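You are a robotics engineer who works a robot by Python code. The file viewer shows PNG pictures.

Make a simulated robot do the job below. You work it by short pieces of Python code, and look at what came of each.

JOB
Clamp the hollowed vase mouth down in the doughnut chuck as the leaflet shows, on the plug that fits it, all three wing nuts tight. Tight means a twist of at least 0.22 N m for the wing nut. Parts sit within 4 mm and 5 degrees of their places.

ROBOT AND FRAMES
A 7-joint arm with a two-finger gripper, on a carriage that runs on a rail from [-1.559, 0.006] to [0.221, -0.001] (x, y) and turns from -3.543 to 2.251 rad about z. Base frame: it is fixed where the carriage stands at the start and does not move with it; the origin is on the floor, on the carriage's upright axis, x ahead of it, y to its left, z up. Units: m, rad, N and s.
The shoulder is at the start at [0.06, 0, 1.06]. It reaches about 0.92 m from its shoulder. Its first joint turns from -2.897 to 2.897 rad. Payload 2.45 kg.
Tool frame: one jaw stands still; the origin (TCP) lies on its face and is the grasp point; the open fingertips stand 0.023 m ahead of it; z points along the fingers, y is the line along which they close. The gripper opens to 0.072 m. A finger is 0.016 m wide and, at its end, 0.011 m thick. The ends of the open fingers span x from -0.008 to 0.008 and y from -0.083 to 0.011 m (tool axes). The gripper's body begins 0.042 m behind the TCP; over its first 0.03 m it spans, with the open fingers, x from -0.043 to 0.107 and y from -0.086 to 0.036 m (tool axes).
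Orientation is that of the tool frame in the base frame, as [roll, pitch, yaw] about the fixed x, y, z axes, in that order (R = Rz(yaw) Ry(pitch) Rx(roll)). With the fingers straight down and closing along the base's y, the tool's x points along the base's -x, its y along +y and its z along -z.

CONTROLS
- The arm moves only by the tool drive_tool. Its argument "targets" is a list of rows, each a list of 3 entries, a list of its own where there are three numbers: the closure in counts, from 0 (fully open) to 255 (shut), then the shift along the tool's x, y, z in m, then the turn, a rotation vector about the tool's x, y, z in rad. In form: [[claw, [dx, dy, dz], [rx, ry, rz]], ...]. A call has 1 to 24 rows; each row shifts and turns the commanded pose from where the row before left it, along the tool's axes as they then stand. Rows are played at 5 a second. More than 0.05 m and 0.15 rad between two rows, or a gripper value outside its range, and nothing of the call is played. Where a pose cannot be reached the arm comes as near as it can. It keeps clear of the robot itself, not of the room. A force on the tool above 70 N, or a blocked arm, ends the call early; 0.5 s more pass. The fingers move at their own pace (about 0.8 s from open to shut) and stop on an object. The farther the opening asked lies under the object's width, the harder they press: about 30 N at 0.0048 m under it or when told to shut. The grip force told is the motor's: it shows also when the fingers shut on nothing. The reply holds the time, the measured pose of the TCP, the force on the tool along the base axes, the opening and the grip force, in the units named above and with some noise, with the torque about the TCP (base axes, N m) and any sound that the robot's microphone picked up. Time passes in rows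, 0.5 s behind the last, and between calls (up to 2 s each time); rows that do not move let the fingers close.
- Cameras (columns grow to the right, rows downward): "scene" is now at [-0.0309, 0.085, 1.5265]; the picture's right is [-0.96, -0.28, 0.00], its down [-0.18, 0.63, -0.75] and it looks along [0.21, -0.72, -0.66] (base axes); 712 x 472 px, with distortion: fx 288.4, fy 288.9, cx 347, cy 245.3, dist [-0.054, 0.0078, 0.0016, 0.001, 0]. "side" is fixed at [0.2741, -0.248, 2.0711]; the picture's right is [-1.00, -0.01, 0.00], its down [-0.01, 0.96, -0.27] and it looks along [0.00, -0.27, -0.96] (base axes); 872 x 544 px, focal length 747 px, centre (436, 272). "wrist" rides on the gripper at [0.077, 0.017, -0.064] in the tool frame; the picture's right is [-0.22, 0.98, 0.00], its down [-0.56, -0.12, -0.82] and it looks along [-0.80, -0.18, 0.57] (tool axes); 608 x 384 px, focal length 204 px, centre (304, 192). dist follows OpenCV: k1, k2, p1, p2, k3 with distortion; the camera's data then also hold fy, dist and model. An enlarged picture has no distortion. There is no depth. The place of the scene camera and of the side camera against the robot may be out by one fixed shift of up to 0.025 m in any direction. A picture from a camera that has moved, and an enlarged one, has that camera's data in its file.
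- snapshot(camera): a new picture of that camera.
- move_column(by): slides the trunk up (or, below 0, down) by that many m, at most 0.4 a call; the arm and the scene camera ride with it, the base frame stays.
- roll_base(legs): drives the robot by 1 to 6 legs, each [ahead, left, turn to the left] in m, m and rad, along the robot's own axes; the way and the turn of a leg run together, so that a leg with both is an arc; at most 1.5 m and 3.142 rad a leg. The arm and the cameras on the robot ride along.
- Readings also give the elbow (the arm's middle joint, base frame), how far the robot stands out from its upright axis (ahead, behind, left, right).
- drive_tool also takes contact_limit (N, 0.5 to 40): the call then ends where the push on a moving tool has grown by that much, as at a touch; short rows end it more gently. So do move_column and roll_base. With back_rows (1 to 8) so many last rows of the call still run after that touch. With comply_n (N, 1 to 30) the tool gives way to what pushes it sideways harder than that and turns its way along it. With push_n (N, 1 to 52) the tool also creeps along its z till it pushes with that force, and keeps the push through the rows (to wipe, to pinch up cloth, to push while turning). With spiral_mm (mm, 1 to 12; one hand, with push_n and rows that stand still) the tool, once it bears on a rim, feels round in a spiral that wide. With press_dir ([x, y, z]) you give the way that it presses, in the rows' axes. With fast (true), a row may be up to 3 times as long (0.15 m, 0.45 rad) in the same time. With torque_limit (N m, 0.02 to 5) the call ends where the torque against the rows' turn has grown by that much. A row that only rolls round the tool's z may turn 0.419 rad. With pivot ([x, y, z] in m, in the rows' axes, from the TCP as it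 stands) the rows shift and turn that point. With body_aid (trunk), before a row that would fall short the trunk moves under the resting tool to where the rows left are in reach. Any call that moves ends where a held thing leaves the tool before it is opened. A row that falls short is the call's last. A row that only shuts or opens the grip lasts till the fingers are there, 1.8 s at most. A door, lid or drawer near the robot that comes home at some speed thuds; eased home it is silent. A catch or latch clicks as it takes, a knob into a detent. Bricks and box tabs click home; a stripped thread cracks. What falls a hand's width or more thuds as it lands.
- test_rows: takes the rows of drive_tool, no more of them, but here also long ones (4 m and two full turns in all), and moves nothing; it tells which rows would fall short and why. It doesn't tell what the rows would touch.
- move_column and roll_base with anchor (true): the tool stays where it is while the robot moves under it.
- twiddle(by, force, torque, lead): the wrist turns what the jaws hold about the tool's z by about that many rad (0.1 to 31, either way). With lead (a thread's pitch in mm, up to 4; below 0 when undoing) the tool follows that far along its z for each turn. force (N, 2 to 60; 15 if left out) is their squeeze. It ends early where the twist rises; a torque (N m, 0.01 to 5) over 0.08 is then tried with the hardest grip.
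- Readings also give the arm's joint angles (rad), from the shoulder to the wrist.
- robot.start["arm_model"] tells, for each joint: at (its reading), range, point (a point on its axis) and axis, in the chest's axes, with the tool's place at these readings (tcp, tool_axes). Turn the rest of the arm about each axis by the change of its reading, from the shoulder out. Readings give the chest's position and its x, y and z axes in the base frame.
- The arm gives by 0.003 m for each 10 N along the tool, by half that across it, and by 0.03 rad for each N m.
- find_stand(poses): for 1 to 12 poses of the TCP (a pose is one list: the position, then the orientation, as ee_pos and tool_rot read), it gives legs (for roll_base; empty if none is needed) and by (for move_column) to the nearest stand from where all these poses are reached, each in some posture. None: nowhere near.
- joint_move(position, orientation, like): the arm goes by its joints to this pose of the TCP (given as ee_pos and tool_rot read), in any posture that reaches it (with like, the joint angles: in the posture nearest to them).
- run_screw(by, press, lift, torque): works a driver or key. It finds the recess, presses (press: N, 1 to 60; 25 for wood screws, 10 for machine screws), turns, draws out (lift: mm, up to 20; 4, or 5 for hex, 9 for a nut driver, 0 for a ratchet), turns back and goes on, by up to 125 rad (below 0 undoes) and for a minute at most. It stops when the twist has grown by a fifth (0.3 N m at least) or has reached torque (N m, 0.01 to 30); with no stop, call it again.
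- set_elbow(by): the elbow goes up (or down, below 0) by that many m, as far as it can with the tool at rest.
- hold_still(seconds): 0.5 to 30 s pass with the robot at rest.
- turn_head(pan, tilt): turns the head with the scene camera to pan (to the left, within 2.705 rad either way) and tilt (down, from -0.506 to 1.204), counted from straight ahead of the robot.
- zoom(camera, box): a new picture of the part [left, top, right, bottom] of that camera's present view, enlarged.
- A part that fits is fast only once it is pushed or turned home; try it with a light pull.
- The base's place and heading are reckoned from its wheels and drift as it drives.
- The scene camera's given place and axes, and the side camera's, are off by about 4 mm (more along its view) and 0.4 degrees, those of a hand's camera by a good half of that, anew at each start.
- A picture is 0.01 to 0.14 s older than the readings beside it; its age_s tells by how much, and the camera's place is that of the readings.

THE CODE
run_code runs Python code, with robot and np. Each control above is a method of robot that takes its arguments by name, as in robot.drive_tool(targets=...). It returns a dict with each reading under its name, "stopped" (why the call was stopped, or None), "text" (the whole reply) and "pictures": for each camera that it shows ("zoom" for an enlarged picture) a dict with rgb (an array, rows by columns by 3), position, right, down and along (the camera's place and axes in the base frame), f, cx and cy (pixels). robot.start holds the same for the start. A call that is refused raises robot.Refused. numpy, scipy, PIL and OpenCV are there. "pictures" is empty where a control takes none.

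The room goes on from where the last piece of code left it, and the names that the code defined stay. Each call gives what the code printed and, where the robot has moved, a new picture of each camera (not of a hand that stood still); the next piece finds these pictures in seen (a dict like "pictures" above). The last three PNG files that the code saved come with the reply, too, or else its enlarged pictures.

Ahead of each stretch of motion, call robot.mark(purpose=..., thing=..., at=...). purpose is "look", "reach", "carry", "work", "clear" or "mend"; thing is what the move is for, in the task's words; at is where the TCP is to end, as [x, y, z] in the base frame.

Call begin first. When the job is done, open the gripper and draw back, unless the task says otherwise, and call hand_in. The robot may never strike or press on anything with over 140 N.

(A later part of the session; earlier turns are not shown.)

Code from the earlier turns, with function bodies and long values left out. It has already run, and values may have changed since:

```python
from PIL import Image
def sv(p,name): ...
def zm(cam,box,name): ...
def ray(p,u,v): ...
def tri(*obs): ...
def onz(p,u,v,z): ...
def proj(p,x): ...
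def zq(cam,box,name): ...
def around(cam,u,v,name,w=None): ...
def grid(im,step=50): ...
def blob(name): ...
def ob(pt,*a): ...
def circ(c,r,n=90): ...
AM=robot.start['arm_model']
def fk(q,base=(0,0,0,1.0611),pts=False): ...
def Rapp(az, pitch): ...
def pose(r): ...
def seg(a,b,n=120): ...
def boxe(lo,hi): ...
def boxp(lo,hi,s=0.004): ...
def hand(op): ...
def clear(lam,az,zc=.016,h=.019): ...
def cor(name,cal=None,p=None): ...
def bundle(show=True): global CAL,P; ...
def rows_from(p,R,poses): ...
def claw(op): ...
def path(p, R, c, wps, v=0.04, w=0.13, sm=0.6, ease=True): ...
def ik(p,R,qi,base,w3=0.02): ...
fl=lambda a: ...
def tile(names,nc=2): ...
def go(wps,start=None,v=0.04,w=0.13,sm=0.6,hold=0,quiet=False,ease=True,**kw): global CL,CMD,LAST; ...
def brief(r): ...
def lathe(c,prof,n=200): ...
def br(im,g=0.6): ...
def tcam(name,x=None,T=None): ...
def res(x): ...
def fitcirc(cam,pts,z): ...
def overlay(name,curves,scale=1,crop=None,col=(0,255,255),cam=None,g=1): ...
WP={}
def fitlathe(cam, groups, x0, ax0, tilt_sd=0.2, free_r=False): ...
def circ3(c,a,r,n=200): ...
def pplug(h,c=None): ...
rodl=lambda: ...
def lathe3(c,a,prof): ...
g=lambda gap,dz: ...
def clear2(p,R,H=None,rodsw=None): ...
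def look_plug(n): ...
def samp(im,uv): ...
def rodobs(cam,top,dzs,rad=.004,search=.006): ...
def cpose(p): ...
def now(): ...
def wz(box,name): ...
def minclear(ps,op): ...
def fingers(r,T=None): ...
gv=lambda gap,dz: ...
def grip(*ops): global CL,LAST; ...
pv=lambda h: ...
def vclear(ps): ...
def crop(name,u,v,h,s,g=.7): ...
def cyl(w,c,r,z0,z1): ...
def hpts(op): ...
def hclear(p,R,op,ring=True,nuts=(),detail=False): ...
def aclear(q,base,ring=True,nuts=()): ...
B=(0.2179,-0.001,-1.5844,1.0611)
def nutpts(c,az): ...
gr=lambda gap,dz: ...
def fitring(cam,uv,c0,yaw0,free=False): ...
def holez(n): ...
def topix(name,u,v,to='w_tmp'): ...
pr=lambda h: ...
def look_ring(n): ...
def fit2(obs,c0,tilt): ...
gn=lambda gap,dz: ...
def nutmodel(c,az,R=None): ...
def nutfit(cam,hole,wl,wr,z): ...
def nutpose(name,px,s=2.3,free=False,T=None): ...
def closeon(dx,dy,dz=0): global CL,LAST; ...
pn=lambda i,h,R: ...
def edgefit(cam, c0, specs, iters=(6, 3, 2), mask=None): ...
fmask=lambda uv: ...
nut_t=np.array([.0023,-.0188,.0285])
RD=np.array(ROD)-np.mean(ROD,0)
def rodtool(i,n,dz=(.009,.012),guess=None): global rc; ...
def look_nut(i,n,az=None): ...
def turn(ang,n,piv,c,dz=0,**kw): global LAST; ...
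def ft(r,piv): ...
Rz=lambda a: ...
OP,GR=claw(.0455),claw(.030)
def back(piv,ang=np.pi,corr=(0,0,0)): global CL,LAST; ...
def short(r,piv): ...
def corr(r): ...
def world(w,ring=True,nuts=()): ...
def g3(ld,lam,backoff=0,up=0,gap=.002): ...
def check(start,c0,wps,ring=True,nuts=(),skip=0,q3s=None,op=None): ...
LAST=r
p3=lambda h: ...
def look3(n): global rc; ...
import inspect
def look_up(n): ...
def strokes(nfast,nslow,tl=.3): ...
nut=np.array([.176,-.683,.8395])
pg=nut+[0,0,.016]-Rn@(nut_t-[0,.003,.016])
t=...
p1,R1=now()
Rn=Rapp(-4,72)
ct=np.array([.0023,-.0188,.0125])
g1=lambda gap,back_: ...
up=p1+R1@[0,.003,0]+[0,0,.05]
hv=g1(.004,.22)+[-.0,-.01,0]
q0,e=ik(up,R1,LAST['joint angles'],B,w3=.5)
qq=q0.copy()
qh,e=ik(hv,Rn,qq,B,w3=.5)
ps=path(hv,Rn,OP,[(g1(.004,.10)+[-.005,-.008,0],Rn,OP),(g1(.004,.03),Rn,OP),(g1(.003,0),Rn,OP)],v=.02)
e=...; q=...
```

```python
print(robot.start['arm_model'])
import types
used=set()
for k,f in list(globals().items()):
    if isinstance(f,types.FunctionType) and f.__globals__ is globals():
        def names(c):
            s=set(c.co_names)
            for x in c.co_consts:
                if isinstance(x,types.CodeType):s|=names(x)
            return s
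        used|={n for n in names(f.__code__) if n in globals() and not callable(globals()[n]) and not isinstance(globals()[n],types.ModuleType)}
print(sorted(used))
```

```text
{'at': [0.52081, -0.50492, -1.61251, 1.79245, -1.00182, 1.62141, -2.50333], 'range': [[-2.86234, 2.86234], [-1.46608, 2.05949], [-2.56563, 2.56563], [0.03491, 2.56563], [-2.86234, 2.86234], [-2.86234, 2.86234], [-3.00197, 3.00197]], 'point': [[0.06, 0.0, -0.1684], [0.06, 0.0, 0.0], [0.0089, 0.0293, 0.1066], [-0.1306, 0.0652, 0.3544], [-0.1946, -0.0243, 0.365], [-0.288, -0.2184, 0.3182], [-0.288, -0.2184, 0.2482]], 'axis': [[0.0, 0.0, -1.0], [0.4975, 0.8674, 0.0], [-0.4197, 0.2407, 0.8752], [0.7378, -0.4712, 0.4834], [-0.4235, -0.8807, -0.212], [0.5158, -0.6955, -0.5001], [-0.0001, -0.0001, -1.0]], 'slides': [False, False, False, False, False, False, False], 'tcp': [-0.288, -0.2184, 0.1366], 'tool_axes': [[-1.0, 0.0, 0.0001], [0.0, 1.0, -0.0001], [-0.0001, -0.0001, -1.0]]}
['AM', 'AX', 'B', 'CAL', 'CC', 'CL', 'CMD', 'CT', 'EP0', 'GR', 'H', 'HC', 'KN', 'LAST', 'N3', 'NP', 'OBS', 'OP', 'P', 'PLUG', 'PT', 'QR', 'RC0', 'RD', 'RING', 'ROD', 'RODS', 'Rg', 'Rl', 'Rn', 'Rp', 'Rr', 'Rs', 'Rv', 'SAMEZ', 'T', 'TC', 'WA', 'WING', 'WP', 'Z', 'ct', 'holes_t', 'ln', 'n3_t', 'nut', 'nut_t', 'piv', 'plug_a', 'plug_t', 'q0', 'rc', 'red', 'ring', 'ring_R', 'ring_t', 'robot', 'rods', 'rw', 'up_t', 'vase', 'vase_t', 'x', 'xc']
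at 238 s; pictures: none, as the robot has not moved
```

```python
q0=np.array(AM['at']);print(fk(np.array(LAST['joint angles']),B)[0],LAST['ee_pos'])
qu,e=ik(up,R1,LAST['joint angles'],B,w3=.5)
qq=np.array([.3,.7,.25,1.2,-.2,1.3,1.2]);qh,e=ik(hv,Rn,qq,B,w3=.5);print(qu,qh,e)
for s in np.linspace(0,1,11):
    q=qu+(qh-qu)*s;p,R=fk(q,B);print(round(s,1),p,hclear(p,R,.0455,True,(0,1)),aclear(q,B,True,(0,1)))
ps=path(hv,Rn,OP,[(g1(.004,.10)+[-.005,-.008,0],Rn,OP),(g1(.004,.03),Rn,OP),(g1(.003,0),Rn,OP)],v=.02)
q=qh
for p,R,c in ps:
    q,e=ik(p,R,q,B,w3=.5);print(p,hclear(p,R,.0455,True,(0,1)),aclear(q,B,True,(0,1)),np.round(q,2))
print(fk(qh,B,True)[2])
```

```text
[ 0.2846 -0.5344  1.0722] [0.2846, -0.5336, 1.0729]
[-0.9752  0.6881 -1.316   1.7306  0.2487  1.5318  1.7537] [ 0.3451  0.9179  0.25    0.8783 -0.395   1.6829  0.9083] 1.2147783246161558e-06
0.0 [ 0.2782 -0.5331  1.124 ] 35.0 131.6
0.1 [ 0.2726 -0.5552  1.1029] 14.5 111.8
0.2 [ 0.2654 -0.5762  1.0826] -3.8 91.0
0.3 [ 0.2566 -0.5963  1.0644] -4.9 70.6
0.4 [ 0.2461 -0.6155  1.0494] -11.9 55.1
0.5 [ 0.2334 -0.6342  1.0388] -7.1 45.8
0.6 [ 0.2176 -0.6524  1.0335] -9.7 50.0
0.7 [ 0.1976 -0.67    1.0343] -7.2 67.4
0.8 [ 0.1723 -0.6863  1.0416] 1.1 95.2
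0.9 [ 0.1403 -0.7004  1.0556] 34.9 128.5
1.0 [ 0.1006 -0.7106  1.0759] 75.3 166.2
[ 0.103  -0.7106  1.0671] 72.3 158.9 [ 0.34  0.92  0.25  0.9  -0.38  1.65  0.92]
[ 0.108  -0.7107  1.0494] 68.2 144.7 [ 0.34  0.93  0.25  0.95 -0.35  1.58  0.94]
[ 0.113  -0.7108  1.0317] 66.5 131.3 [ 0.34  0.93  0.25  0.98 -0.33  1.52  0.97]
[ 0.1179 -0.7109  1.014 ] 59.2 118.9 [ 0.33  0.95  0.25  1.02 -0.31  1.47  0.98]
[ 0.1229 -0.711   0.9963] 51.3 107.8 [ 0.33  0.96  0.25  1.04 -0.29  1.41  1.  ]
[ 0.1278 -0.7111  0.9786] 47.0 98.2 [ 0.32  0.97  0.25  1.07 -0.27  1.36  1.02]
[ 0.1332 -0.7108  0.961 ] 45.5 90.0 [ 0.32  0.99  0.25  1.09 -0.25  1.31  1.03]
[ 0.1397 -0.7094  0.9439] 43.7 82.4 [ 0.31  1.    0.25  1.12 -0.23  1.26  1.05]
[ 0.1465 -0.7078  0.9269] 38.0 75.7 [ 0.3   1.02  0.25  1.15 -0.22  1.21  1.07]
[ 0.1532 -0.7061  0.9099] 32.2 65.2 [ 0.29  1.04  0.25  1.17 -0.2   1.16  1.08]
[ 0.1598 -0.7048  0.8928] 28.6 52.2 [ 0.29  1.06  0.25  1.19 -0.18  1.11  1.1 ]
[ 0.1656 -0.7044  0.8754] 22.3 40.2 [ 0.28  1.08  0.25  1.19 -0.17  1.07  1.11]
[ 0.1684 -0.7043  0.8667] 14.6 34.5 [ 0.27  1.09  0.25  1.19 -0.17  1.06  1.12]
[[ 0.2171 -0.061   0.8927]
 [ 0.2171 -0.061   1.0611]
 [ 0.1831 -0.1516  1.1351]
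 [ 0.1048 -0.3873  1.2782]
 [ 0.0796 -0.4938  1.2937]
 [ 0.0446 -0.7067  1.2486]
 [ 0.0662 -0.7082  1.1821]]
at 238 s; pictures: none, as the robot has not moved
```

```python
p1,R1=now()
hv=g1(.004,.235)+[0,-.005,0]
wps=[(p1+R1@[0,.003,0]+[0,0,.003],R1,OP),(p1+R1@[0,.003,0]+[0,0,.04],R1,OP),(np.array([.245,-.565,1.13]),Rapp(-55,88),OP),(np.array([.135,-.675,1.125]),Rapp(-12,76),OP),(hv,Rn,OP)]
h,a=check((wps[1][0],R1),OP,wps[2:],nuts=(0,1),q3s=[-1.5,-1.3,-.5]);print(h,a,hv)
assert h>20 and a>25
assert 'every row' in robot.test_rows(targets=rows_from(p1,R1,wps))['text']
robot.mark(purpose='clear',thing='wing nut on the left rod',at=fl(wps[1][0]))
grip(.0455)
robot.mark(purpose='reach',thing='third wing nut',at=fl(g1(0,0)))
r=go(wps,start=(p1,R1),v=.025,sm=.4);print(r['elbow'])
```

```text
q3 -1.5 arm 117.8 q [-0.15  1.22 -1.5   0.88  0.53  2.5  -0.03]
  q3 -1.3 arm 123.0 q [-0.13  1.14 -1.3   0.88  0.48  2.32  0.12]
  q3 -0.5 arm 123.0 q [ 0.07  0.93 -0.5   0.88  0.09  1.87  0.56]
hand [26.4, 28.9] 26.4
26.4 117.8 [ 0.0959 -0.7053  1.0902]
t: 238.7; ee_pos: [0.2842, -0.5337, 1.0729]; tool_rot: [-3.139, 0.001, -1.15]; wrist_force: [-0.7, -0.4, 0.4]; mean force: [-1.61, -0.61, -0.26]; wrist_torque: [0.0, 0.05, 0.02]; opening: 0.0455; gripper_force: 0.0; joint angles: [-0.977, 0.792, -1.318, 1.81, 0.405, 1.454, 1.698]; joints allow a turn about the tool's z of: [2.443, -6.109]; stops so far: 1, the hardest at 76 N
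14 rows; t: 242.0; ee_pos: [0.1013, -0.7096, 1.0902]; tool_rot: [-3.134, -0.314, -0.065]; wrist_force: [0.6, -0.3, -0.6]; wrist_torque: [0.04, 0.01, 0.04]; opening: 0.0455; gripper_force: 0.0; joint angles: [0.023, 0.967, -0.627, 0.843, 0.161, 1.943, 0.499]; joints allow a turn about the tool's z of: [3.316, -4.014]; stops so far: 1, the hardest at 76 N 
 err [ 0.0054 -0.0043  0.    ] [ 0.0072 -0.0003  0.0072]
[0.1831, -0.4109, 1.2683]
at 242 s; pictures: scene, wrist, side
```

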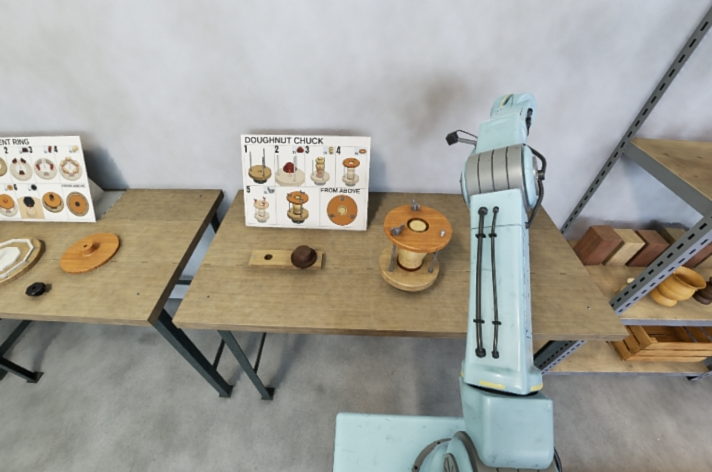

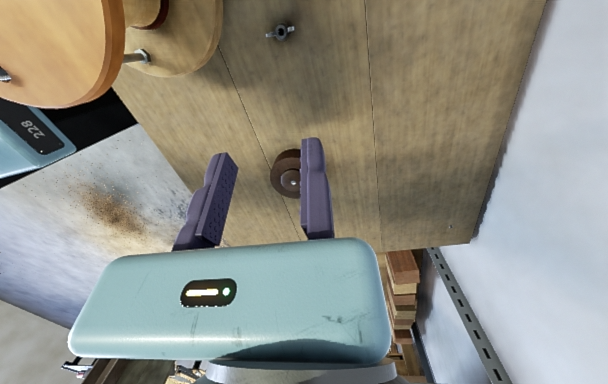

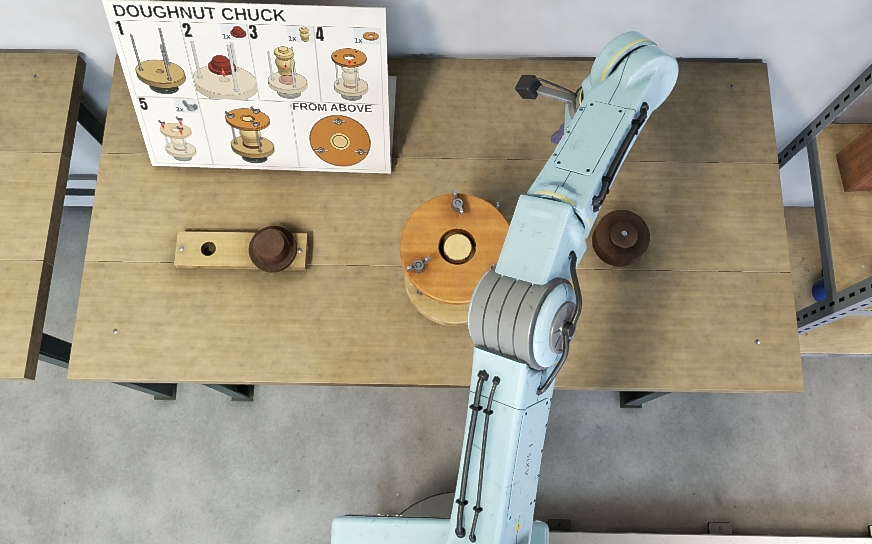

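```python
r=robot.set_elbow(by=.02);LAST=r;print(brief(r),r['elbow'])
p1,R1=now()
wps=[(g1(.004,.11)+[-.005,-.008,0],Rn,OP),(g1(.004,.04),Rn,OP)]
q3=r['joint angles'][2]
h,a=check((p1,R1),OP,wps,nuts=(0,1),q3s=[q3,q3-.4]);assert h>20 and a>20
r=go(wps,start=(p1,R1),v=.03);print(aclear(np.array(r['joint angles']),B,True,(0,1)))
cz=look_up('g1')
```

```text
t: 243.3; ee_pos: [0.1009, -0.7094, 1.0902]; tool_rot: [-3.134, -0.315, -0.069]; wrist_force: [-0.2, -0.3, 0.3]; wrist_torque: [-0.02, 0.0, -0.02]; opening: 0.0455; gripper_force: 0.1; joint angles: [0.199, 0.909, -0.127, 0.848, -0.147, 1.784, 0.733]; stops so far: 1, the hardest at 76 N [0.1383, -0.3946, 1.282]
  q3 -0.127 arm 53.7 q [ 0.1   1.03 -0.13  1.18  0.16  1.21  0.84]
  q3 -0.527 arm 42.9 q [-0.09  1.08 -0.53  1.18  0.47  1.38  0.6 ]
hand [79.4, 75.8] 29.1
8 rows; t: 245.4; ee_pos: [0.1577, -0.7023, 0.9038]; tool_rot: [3.139, -0.318, -0.064]; wrist_force: [0.3, 0.0, 0.9]; wrist_torque: [-0.03, 0.01, 0.03]; opening: 0.0455; gripper_force: 0.0; joint angles: [0.117, 1.026, -0.094, 1.197, 0.147, 1.187, 0.857]; joints allow a turn about the tool's z of: [3.316, -4.538]; stops so far: 1, the hardest at 76 N 
 err [ 0.0017  0.0022 -0.0009] [-0.0027 -0.0037  0.005 ]
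50.4
at 245 s; pictures: scene, wrist, side, a.png
```

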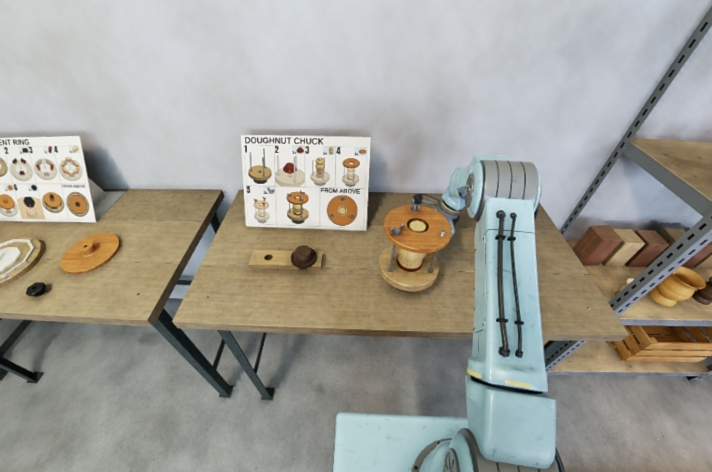

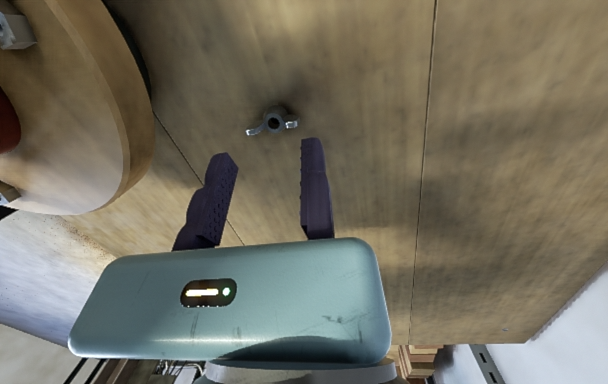

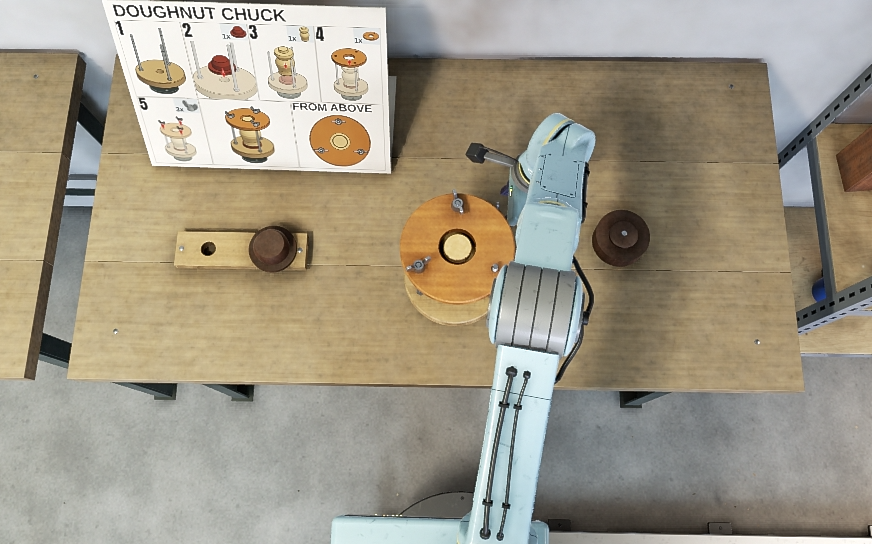

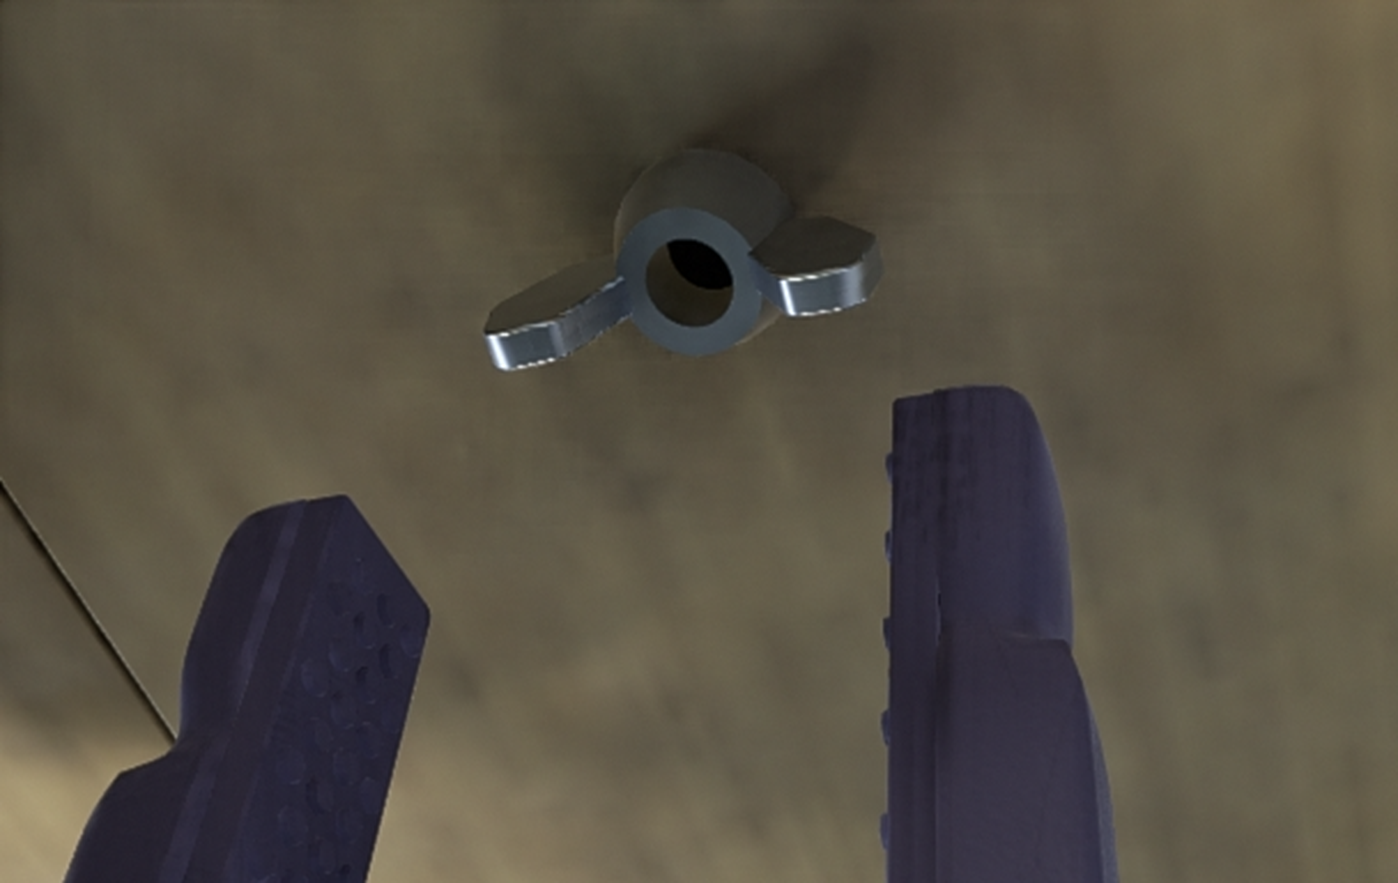

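```python
px=[(689,283),(527,348),(817,292)]
o=nutpose('w_zg1',px);print(o)
print(nutfit(tcam('w_zg1'),*(np.array(px)/2.3),.851),now())
```

```text
(array([ 0.1728, -0.6824,  0.8407]), -93.53719231231688, array([-0.0039, -0.0217,  0.065 ]), array([ 0.137 ,  0.344 , -0.0966, -0.154 , -0.0339, -0.1707]))
(array([-0.5409, -0.2838,  0.851 ]), 89.7, 0.22854, array([-0.0348, -0.0285,  0.0098])) (array([ 0.1548, -0.7029,  0.9036]), array([[ 0.948 , -0.0654,  0.3116],
       [-0.0616, -0.9979, -0.022 ],
       [ 0.3124,  0.0016, -0.95  ]]))
at 245 s; pictures: none, as the robot has not moved
```

```python
o2=nutfit(tcam('w_zg1',T=WP['w_zg1']),*(np.array(px)/2.3),.8515);print(o2)
nut=(o[0]+o2[0]-[0,0,.0116])/2;print(nut);assert np.linalg.norm(nut-[.1728,-.6824,.8403])<.002
Rn=Rapp(-3.5,72);p1,R1=now()
wps=[(g1(.0035,.018),Rn,OP),(g1(.003,0),Rn,OP)]
q3=LAST['joint angles'][2]
h,a=check((p1,R1),OP,wps,nuts=(0,1),q3s=[q3]);assert h>10 and a>15
r=go(wps,start=(p1,R1),v=.01,contact_limit=4)
cz=look_up('g2')
```

```text
(array([ 0.1727, -0.6822,  0.8515]), -93.5, 0.02797, array([-0.0002,  0.    ,  0.0098]))
[ 0.1727 -0.6823  0.8403]
  q3 -0.094 arm 27.9 q [ 0.11  1.08 -0.09  1.19  0.18  1.13  0.86]
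hand [28.5, 29.1] 16.9
5 rows; t: 247.3; ee_pos: [0.1704, -0.7041, 0.8665]; tool_rot: [3.141, -0.318, -0.066]; wrist_force: [-0.3, -0.1, -0.7]; wrist_torque: [0.01, 0.04, -0.01]; opening: 0.0455; gripper_force: 0.1; joint angles: [0.103, 1.084, -0.086, 1.196, 0.185, 1.117, 0.873]; joints allow a turn about the tool's z of: [3.142, -4.538]; stops so far: 1, the hardest at 76 N 
 err [ 0.005  -0.0004 -0.001 ] [-0.0008 -0.0038 -0.0051]
at 247 s; pictures: scene, wrist, side, a.png
```

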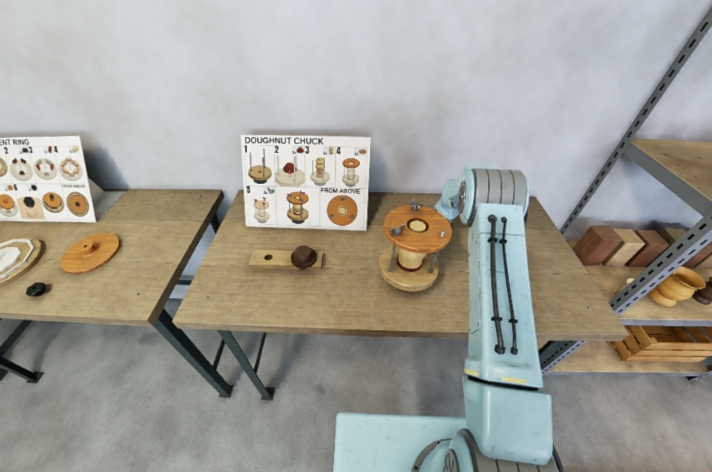

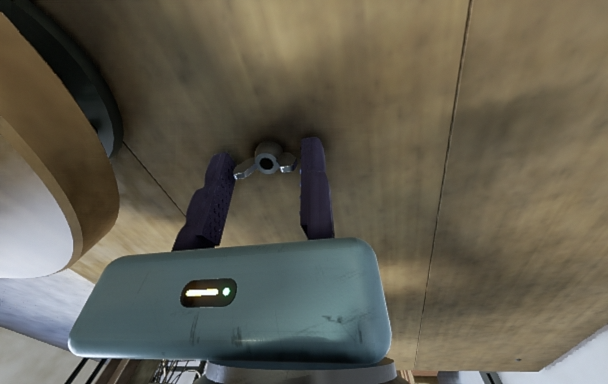

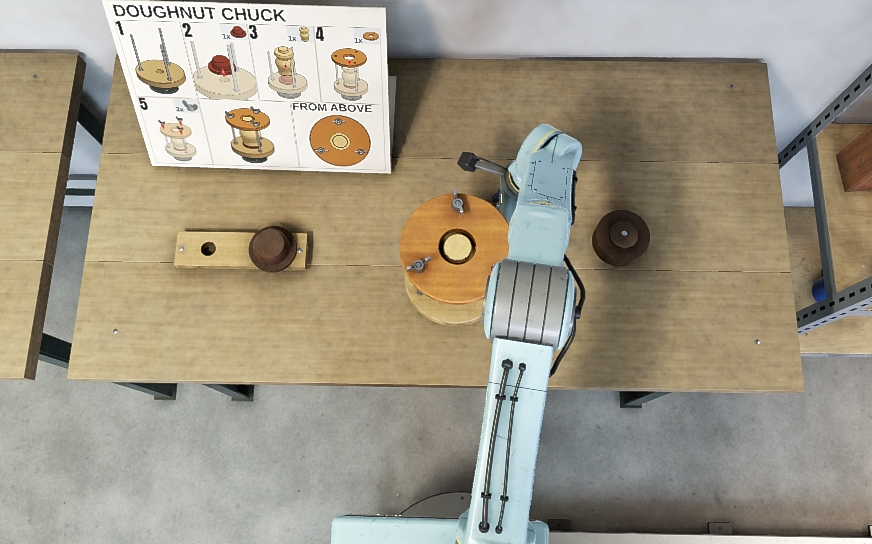

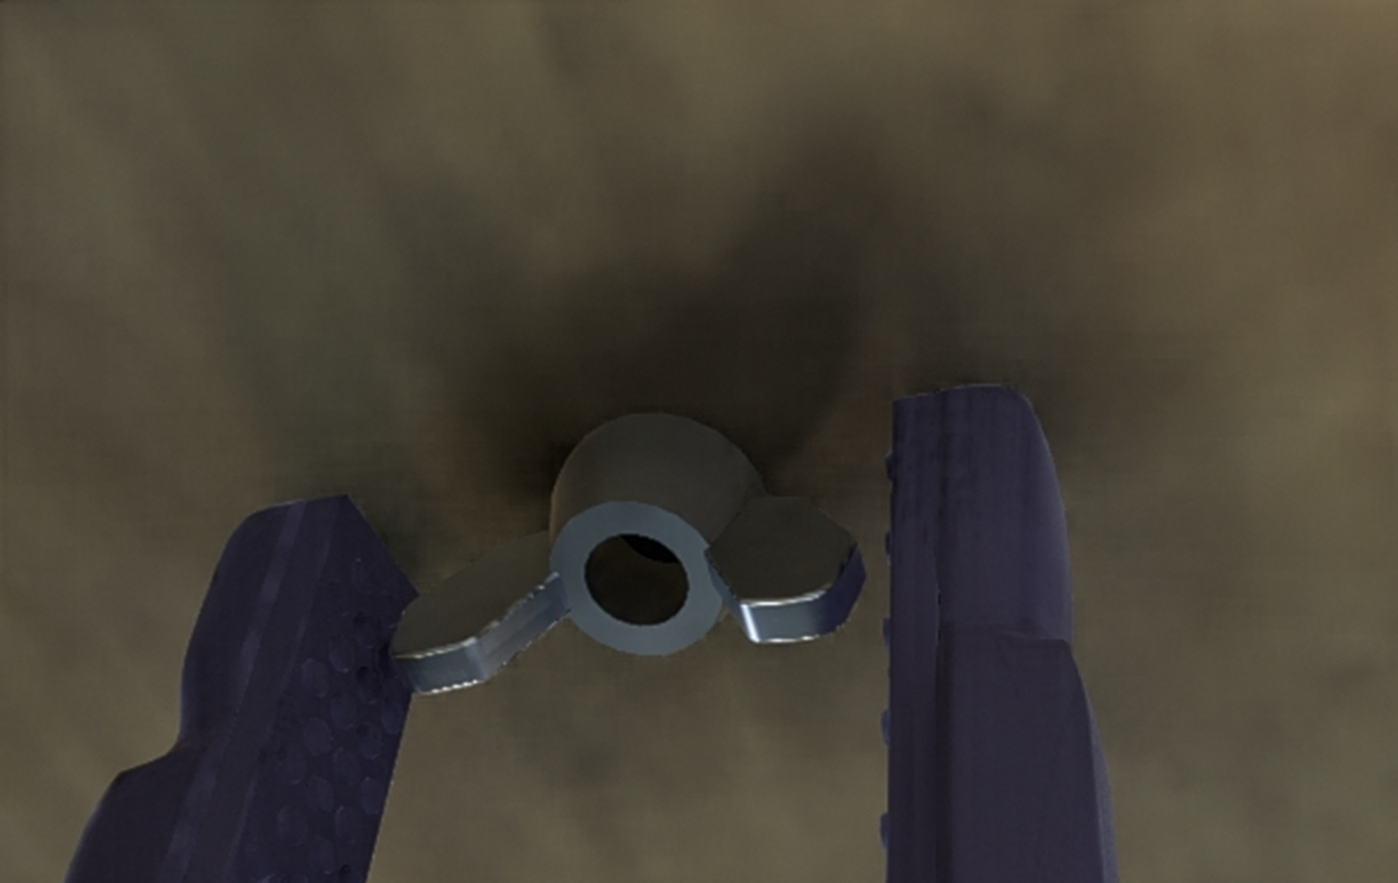

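```python
o=nutpose('w_zg2',[(636,580),(447,667),(785,621)]);p1,R1=WP['w_zg2']
c_t=o[2]+R1.T@[0,0,.016];print(o,c_t)
d=c_t-ct;print(d);assert np.abs(d).max()<.005
r=closeon(float(d[0])*.7,float(d[1])+.0008,0)
cz=look_up('g3')
```

```text
(array([ 0.1707, -0.6814,  0.8378]), -94.64853928142689, array([-0.0056, -0.0234,  0.0282]), array([ 1.034 ,  0.5228, -0.5115, -0.2077, -0.4579, -0.2804])) [-0.0006 -0.0234  0.013 ]
[-0.0029 -0.0046  0.0005]
t: 248.9; ee_pos: [0.1687, -0.7004, 0.8664]; tool_rot: [3.139, -0.314, -0.067]; wrist_force: [-0.2, 0.6, 0.3]; mean force: [0.05, 0.15, 0.08]; wrist_torque: [-0.01, 0.0, 0.02]; opening: 0.0376; gripper_force: 26.5; joint angles: [0.105, 1.075, -0.087, 1.216, 0.188, 1.103, 0.871]; joints allow a turn about the tool's z of: [3.316, -4.538]; stops so far: 1, the hardest at 76 N
at 249 s; pictures: scene, wrist, side, a.png
```

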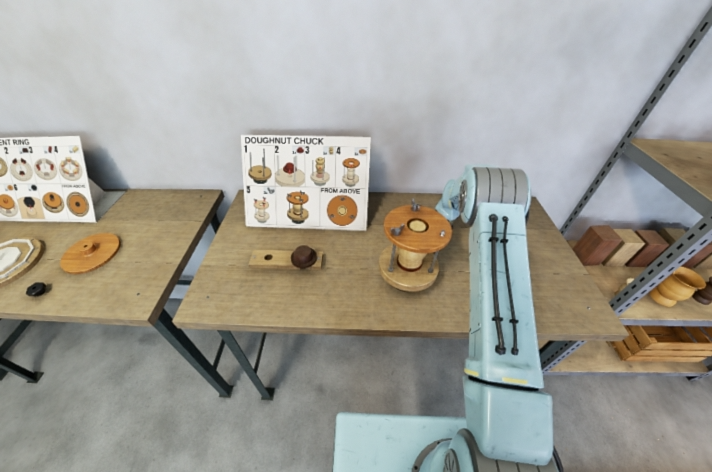

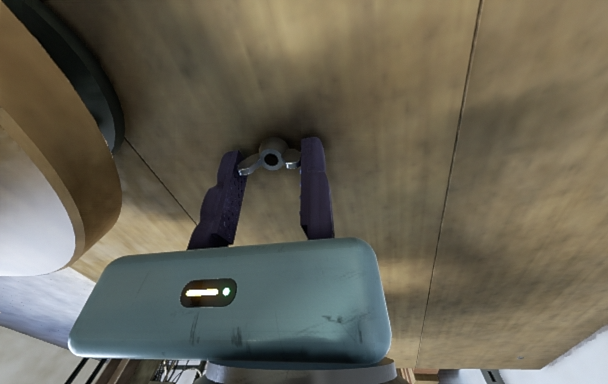

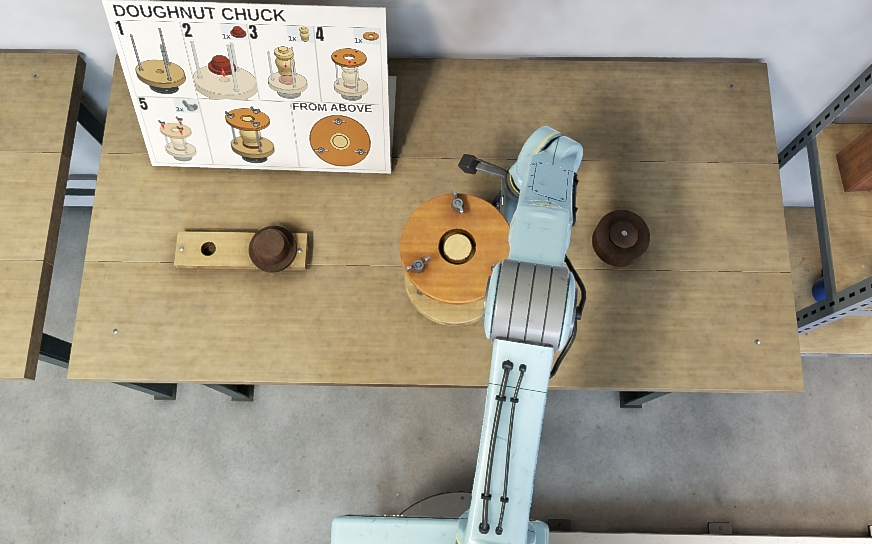

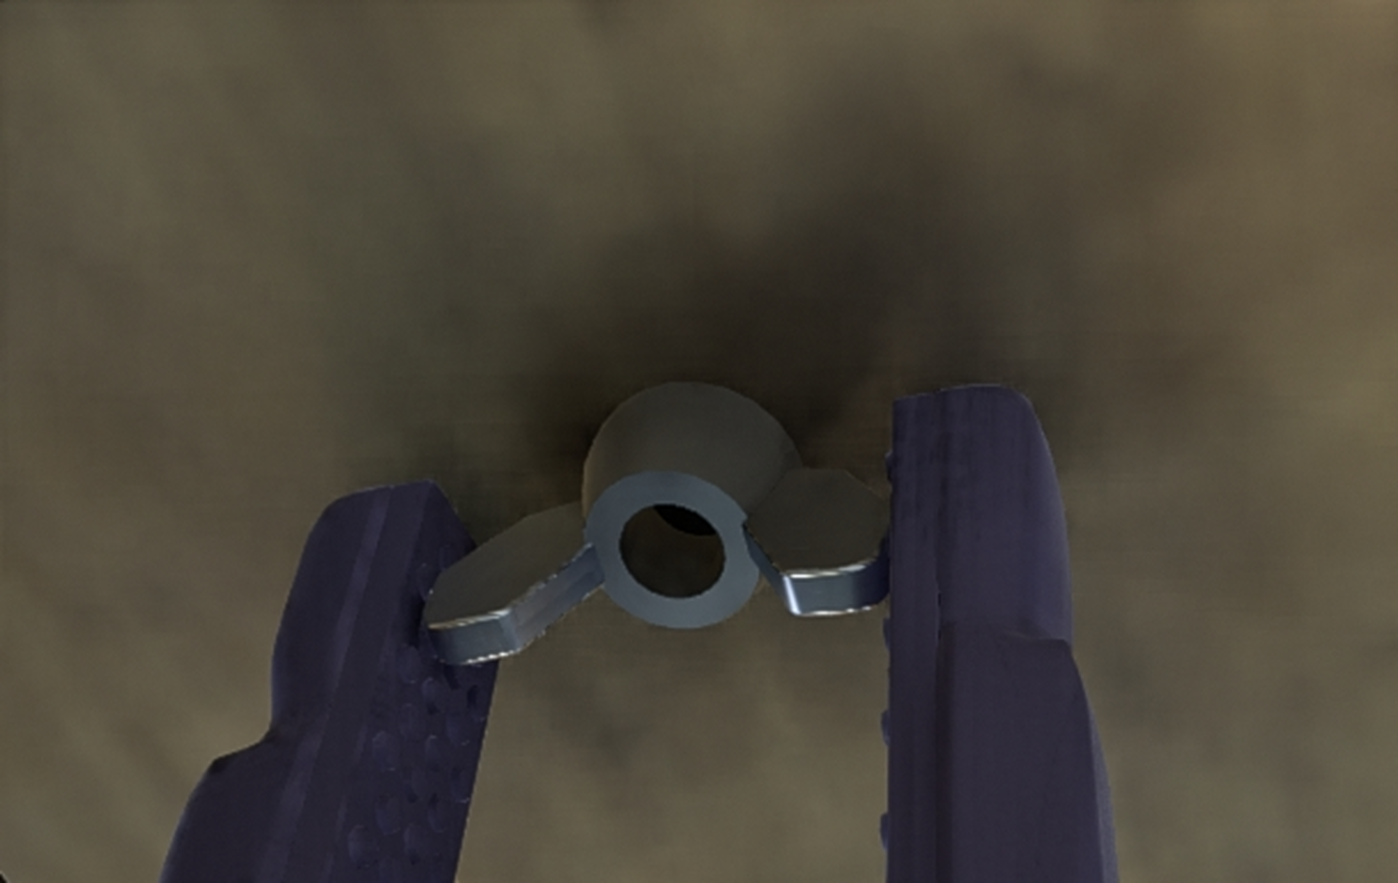

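```python
o=nutpose('w_zg3',[(672,551),(477,637),(827,593)]);p1,R1=WP['w_zg3'];print(o)
n1_t=o[2].copy();u1_t=R1.T@[0,0,1.];R1g=R1.copy();print(n1_t+.016*u1_t)
p1,R1=now()
rodR=np.array([.245,-.561,1.046])+RD[2]+[0,0,.013]
pr=lambda h:rodR+[0,0,h]-R1g@n1_t
wps=[(p1-R1[:,2]*.02+[0,0,.004],R1g,GR),(p1-R1[:,2]*.11+[-.005,-.006,0],R1g,GR),(np.array([.11,-.69,1.05]),R1g,GR),(np.array([.135,-.615,1.115]),R1g,GR),(pr(.03)+[-.008,-.01,0],R1g,GR),(pr(.011),R1g,GR)]
h,a=check((p1,R1),GR,wps,nuts=(0,1),op=.0376);assert h>10 and a>15
ps=path(p1,R1,GR,wps,v=.025);print([round(1000*float(world((p+R@n1_t)[None],True,(0,1))[0])) for p,R,c in ps])
robot.mark(purpose='carry',thing='third wing nut onto the right rod',at=fl(pr(-.007)))
r=go(wps,start=(p1,R1),v=.025)
def look1(n):
    rod=rodtool(2,n,guess=np.array([.245,-.561,1.046]));cz=look_up(n);p1,R1=now();print('nut-rod',p1+R1@n1_t-rod)
    around('scene',443,227,'c_z'+n,w=60);zq('side',[460,238,530,298],'s_z'+n)
    cur=[seg(P['rodR'],P['rodR']+[0,0,.03],31)]
    Image.fromarray(np.hstack([overlay('s_z'+n,cur,2,(P['rodR'],700,600)),overlay('c_z'+n,cur,2,(P['rodR'],700,600))])).save('c.png');return rod
rod=look1('h1')
```

```text
(array([ 0.1713, -0.6813,  0.8391]), -95.49307468047733, array([-0.0027, -0.0194,  0.0281]), array([ 0.484 ,  0.4903, -0.2813, -0.2012, -0.1733, -0.2562]))
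[ 0.0022 -0.0193  0.0128]
  q3 -0.087 arm 30.1 q [ 0.1   0.42 -0.09  1.73  0.05  1.25  0.89]
hand [18.0, 24.8] 18.0
[69, 66, 72, 79, 90, 103, 95, 88, 78, 63, 52, 49, 48, 45, 40, 24, 13]
17 rows; t: 252.7; ee_pos: [0.1877, -0.549, 1.0987]; tool_rot: [3.138, -0.312, -0.067]; wrist_force: [-0.6, 0.8, 0.2]; wrist_torque: [0.01, -0.02, -0.06]; opening: 0.0376; gripper_force: 27.4; joint angles: [0.072, 0.421, -0.119, 1.74, 0.066, 1.248, 0.878]; joints allow a turn about the tool's z of: [3.665, -4.712]; stops so far: 1, the hardest at 76 N 
 err [ 0.0035 -0.0005  0.0011] [-0.0021  0.0006 -0.0011]
tcp [ 0.1829 -0.5485  1.0983] ring [ 0.243  -0.5591  1.045 ] 124 0.31 rod in tool [-0.0074 -0.0213  0.0399]
nut-rod [ 0.0006 -0.0019  0.0127]
at 253 s; pictures: scene, wrist, side, a.png, c.png
```

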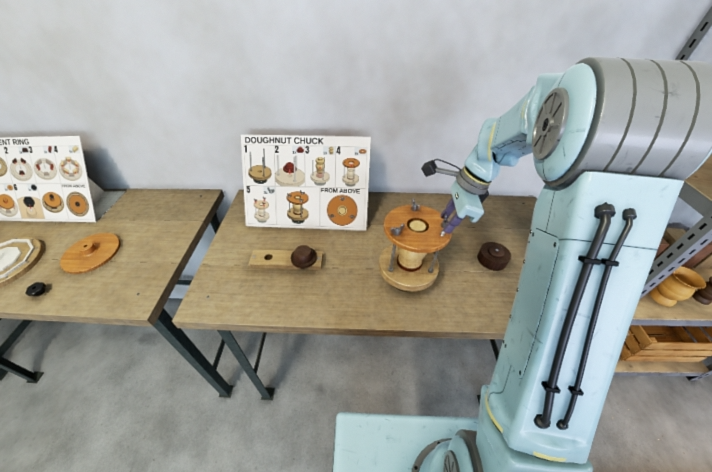

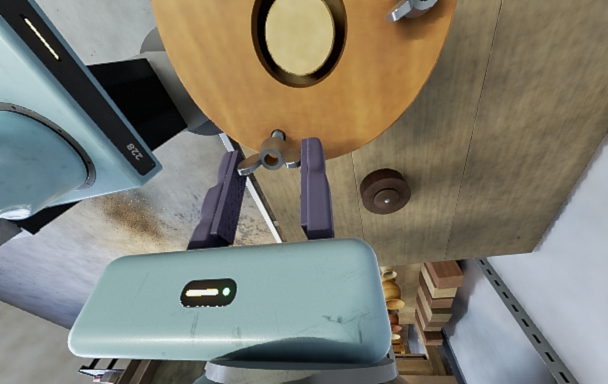

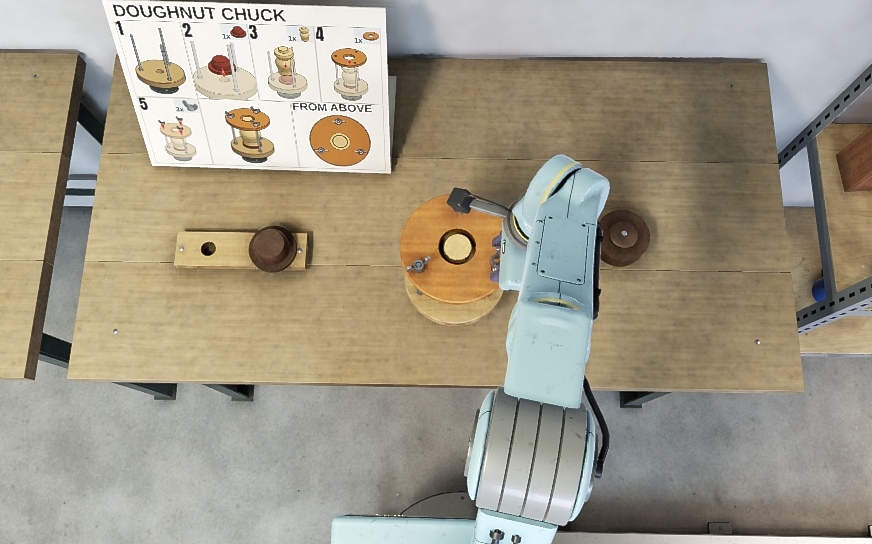

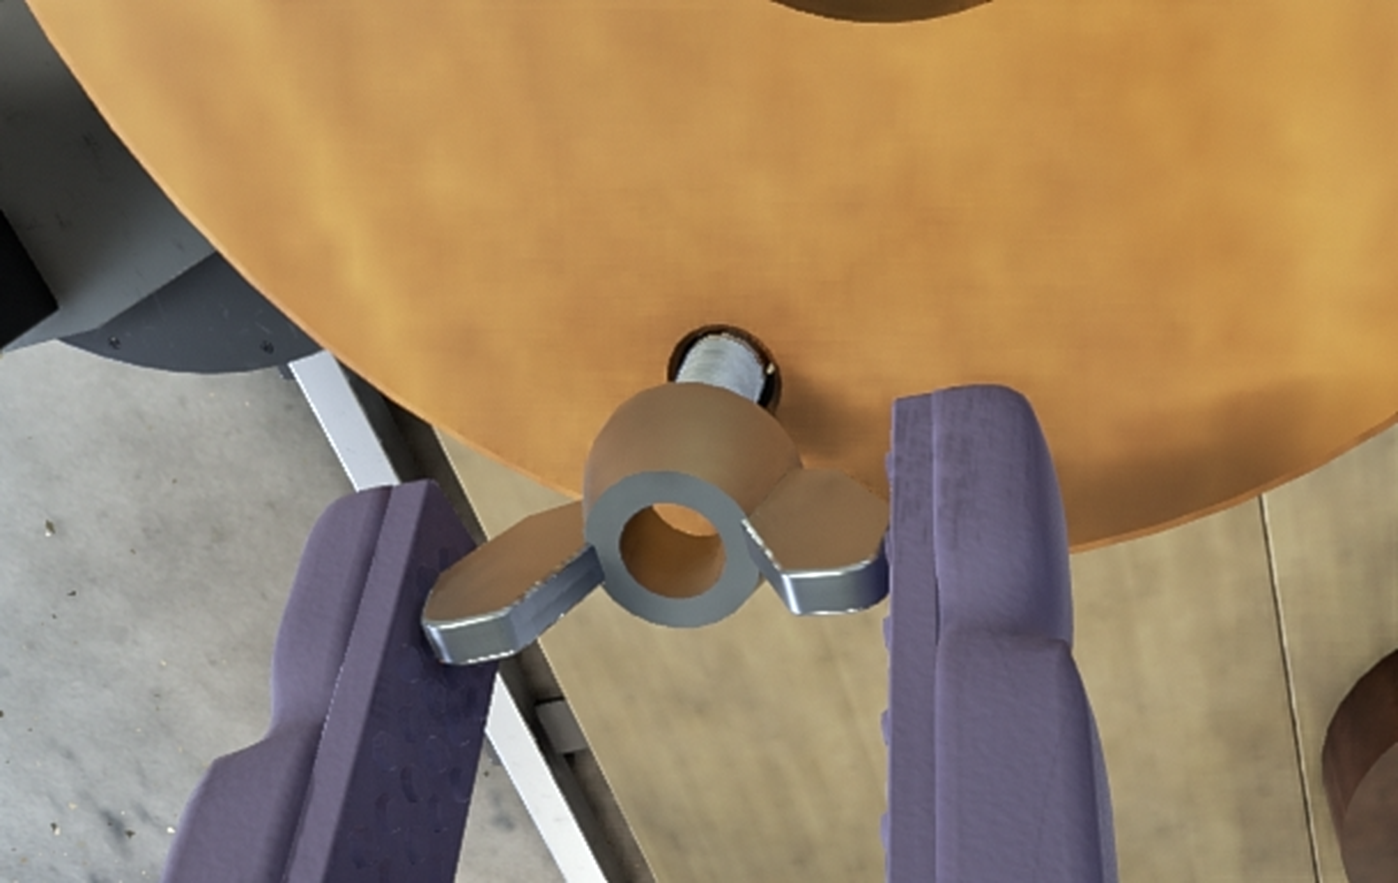

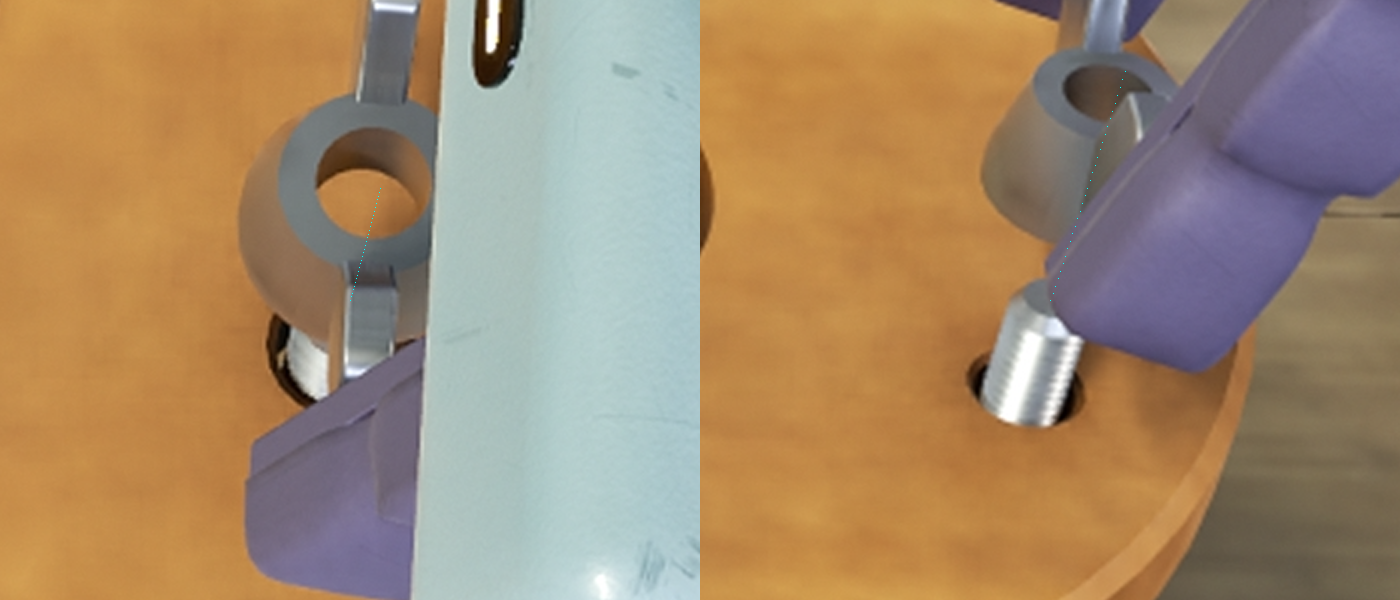

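```python
p1,R1=now()
r=go([(p1+[-.0002,.0015,-.005],R1,GR),(p1+[-.0002,.0019,-.0105],R1,GR)],start=(p1,R1),v=.004,contact_limit=3)
rod=look1('h2')
```

```text
4 rows; t: 253.8; ee_pos: [0.1875, -0.5478, 1.086]; tool_rot: [3.139, -0.313, -0.063]; wrist_force: [-0.5, 0.4, -0.2]; wrist_torque: [-0.03, 0.01, 0.0]; opening: 0.0376; gripper_force: 27.2; joint angles: [0.073, 0.433, -0.117, 1.759, 0.086, 1.215, 0.876]; joints allow a turn about the tool's z of: [3.665, -4.887]; stops so far: 1, the hardest at 76 N 
 err [ 0.0048 -0.0012 -0.0018] [-0.0001 -0.0023  0.0056]
tcp [ 0.1835 -0.5481  1.0869] ring [ 0.2433 -0.5593  1.0449] 122 0.32 rod in tool [-0.0042 -0.0206  0.0291]
nut-rod [ 0.0009 -0.0013  0.0014]
at 254 s; pictures: scene, wrist, side, a.png, c.png
```

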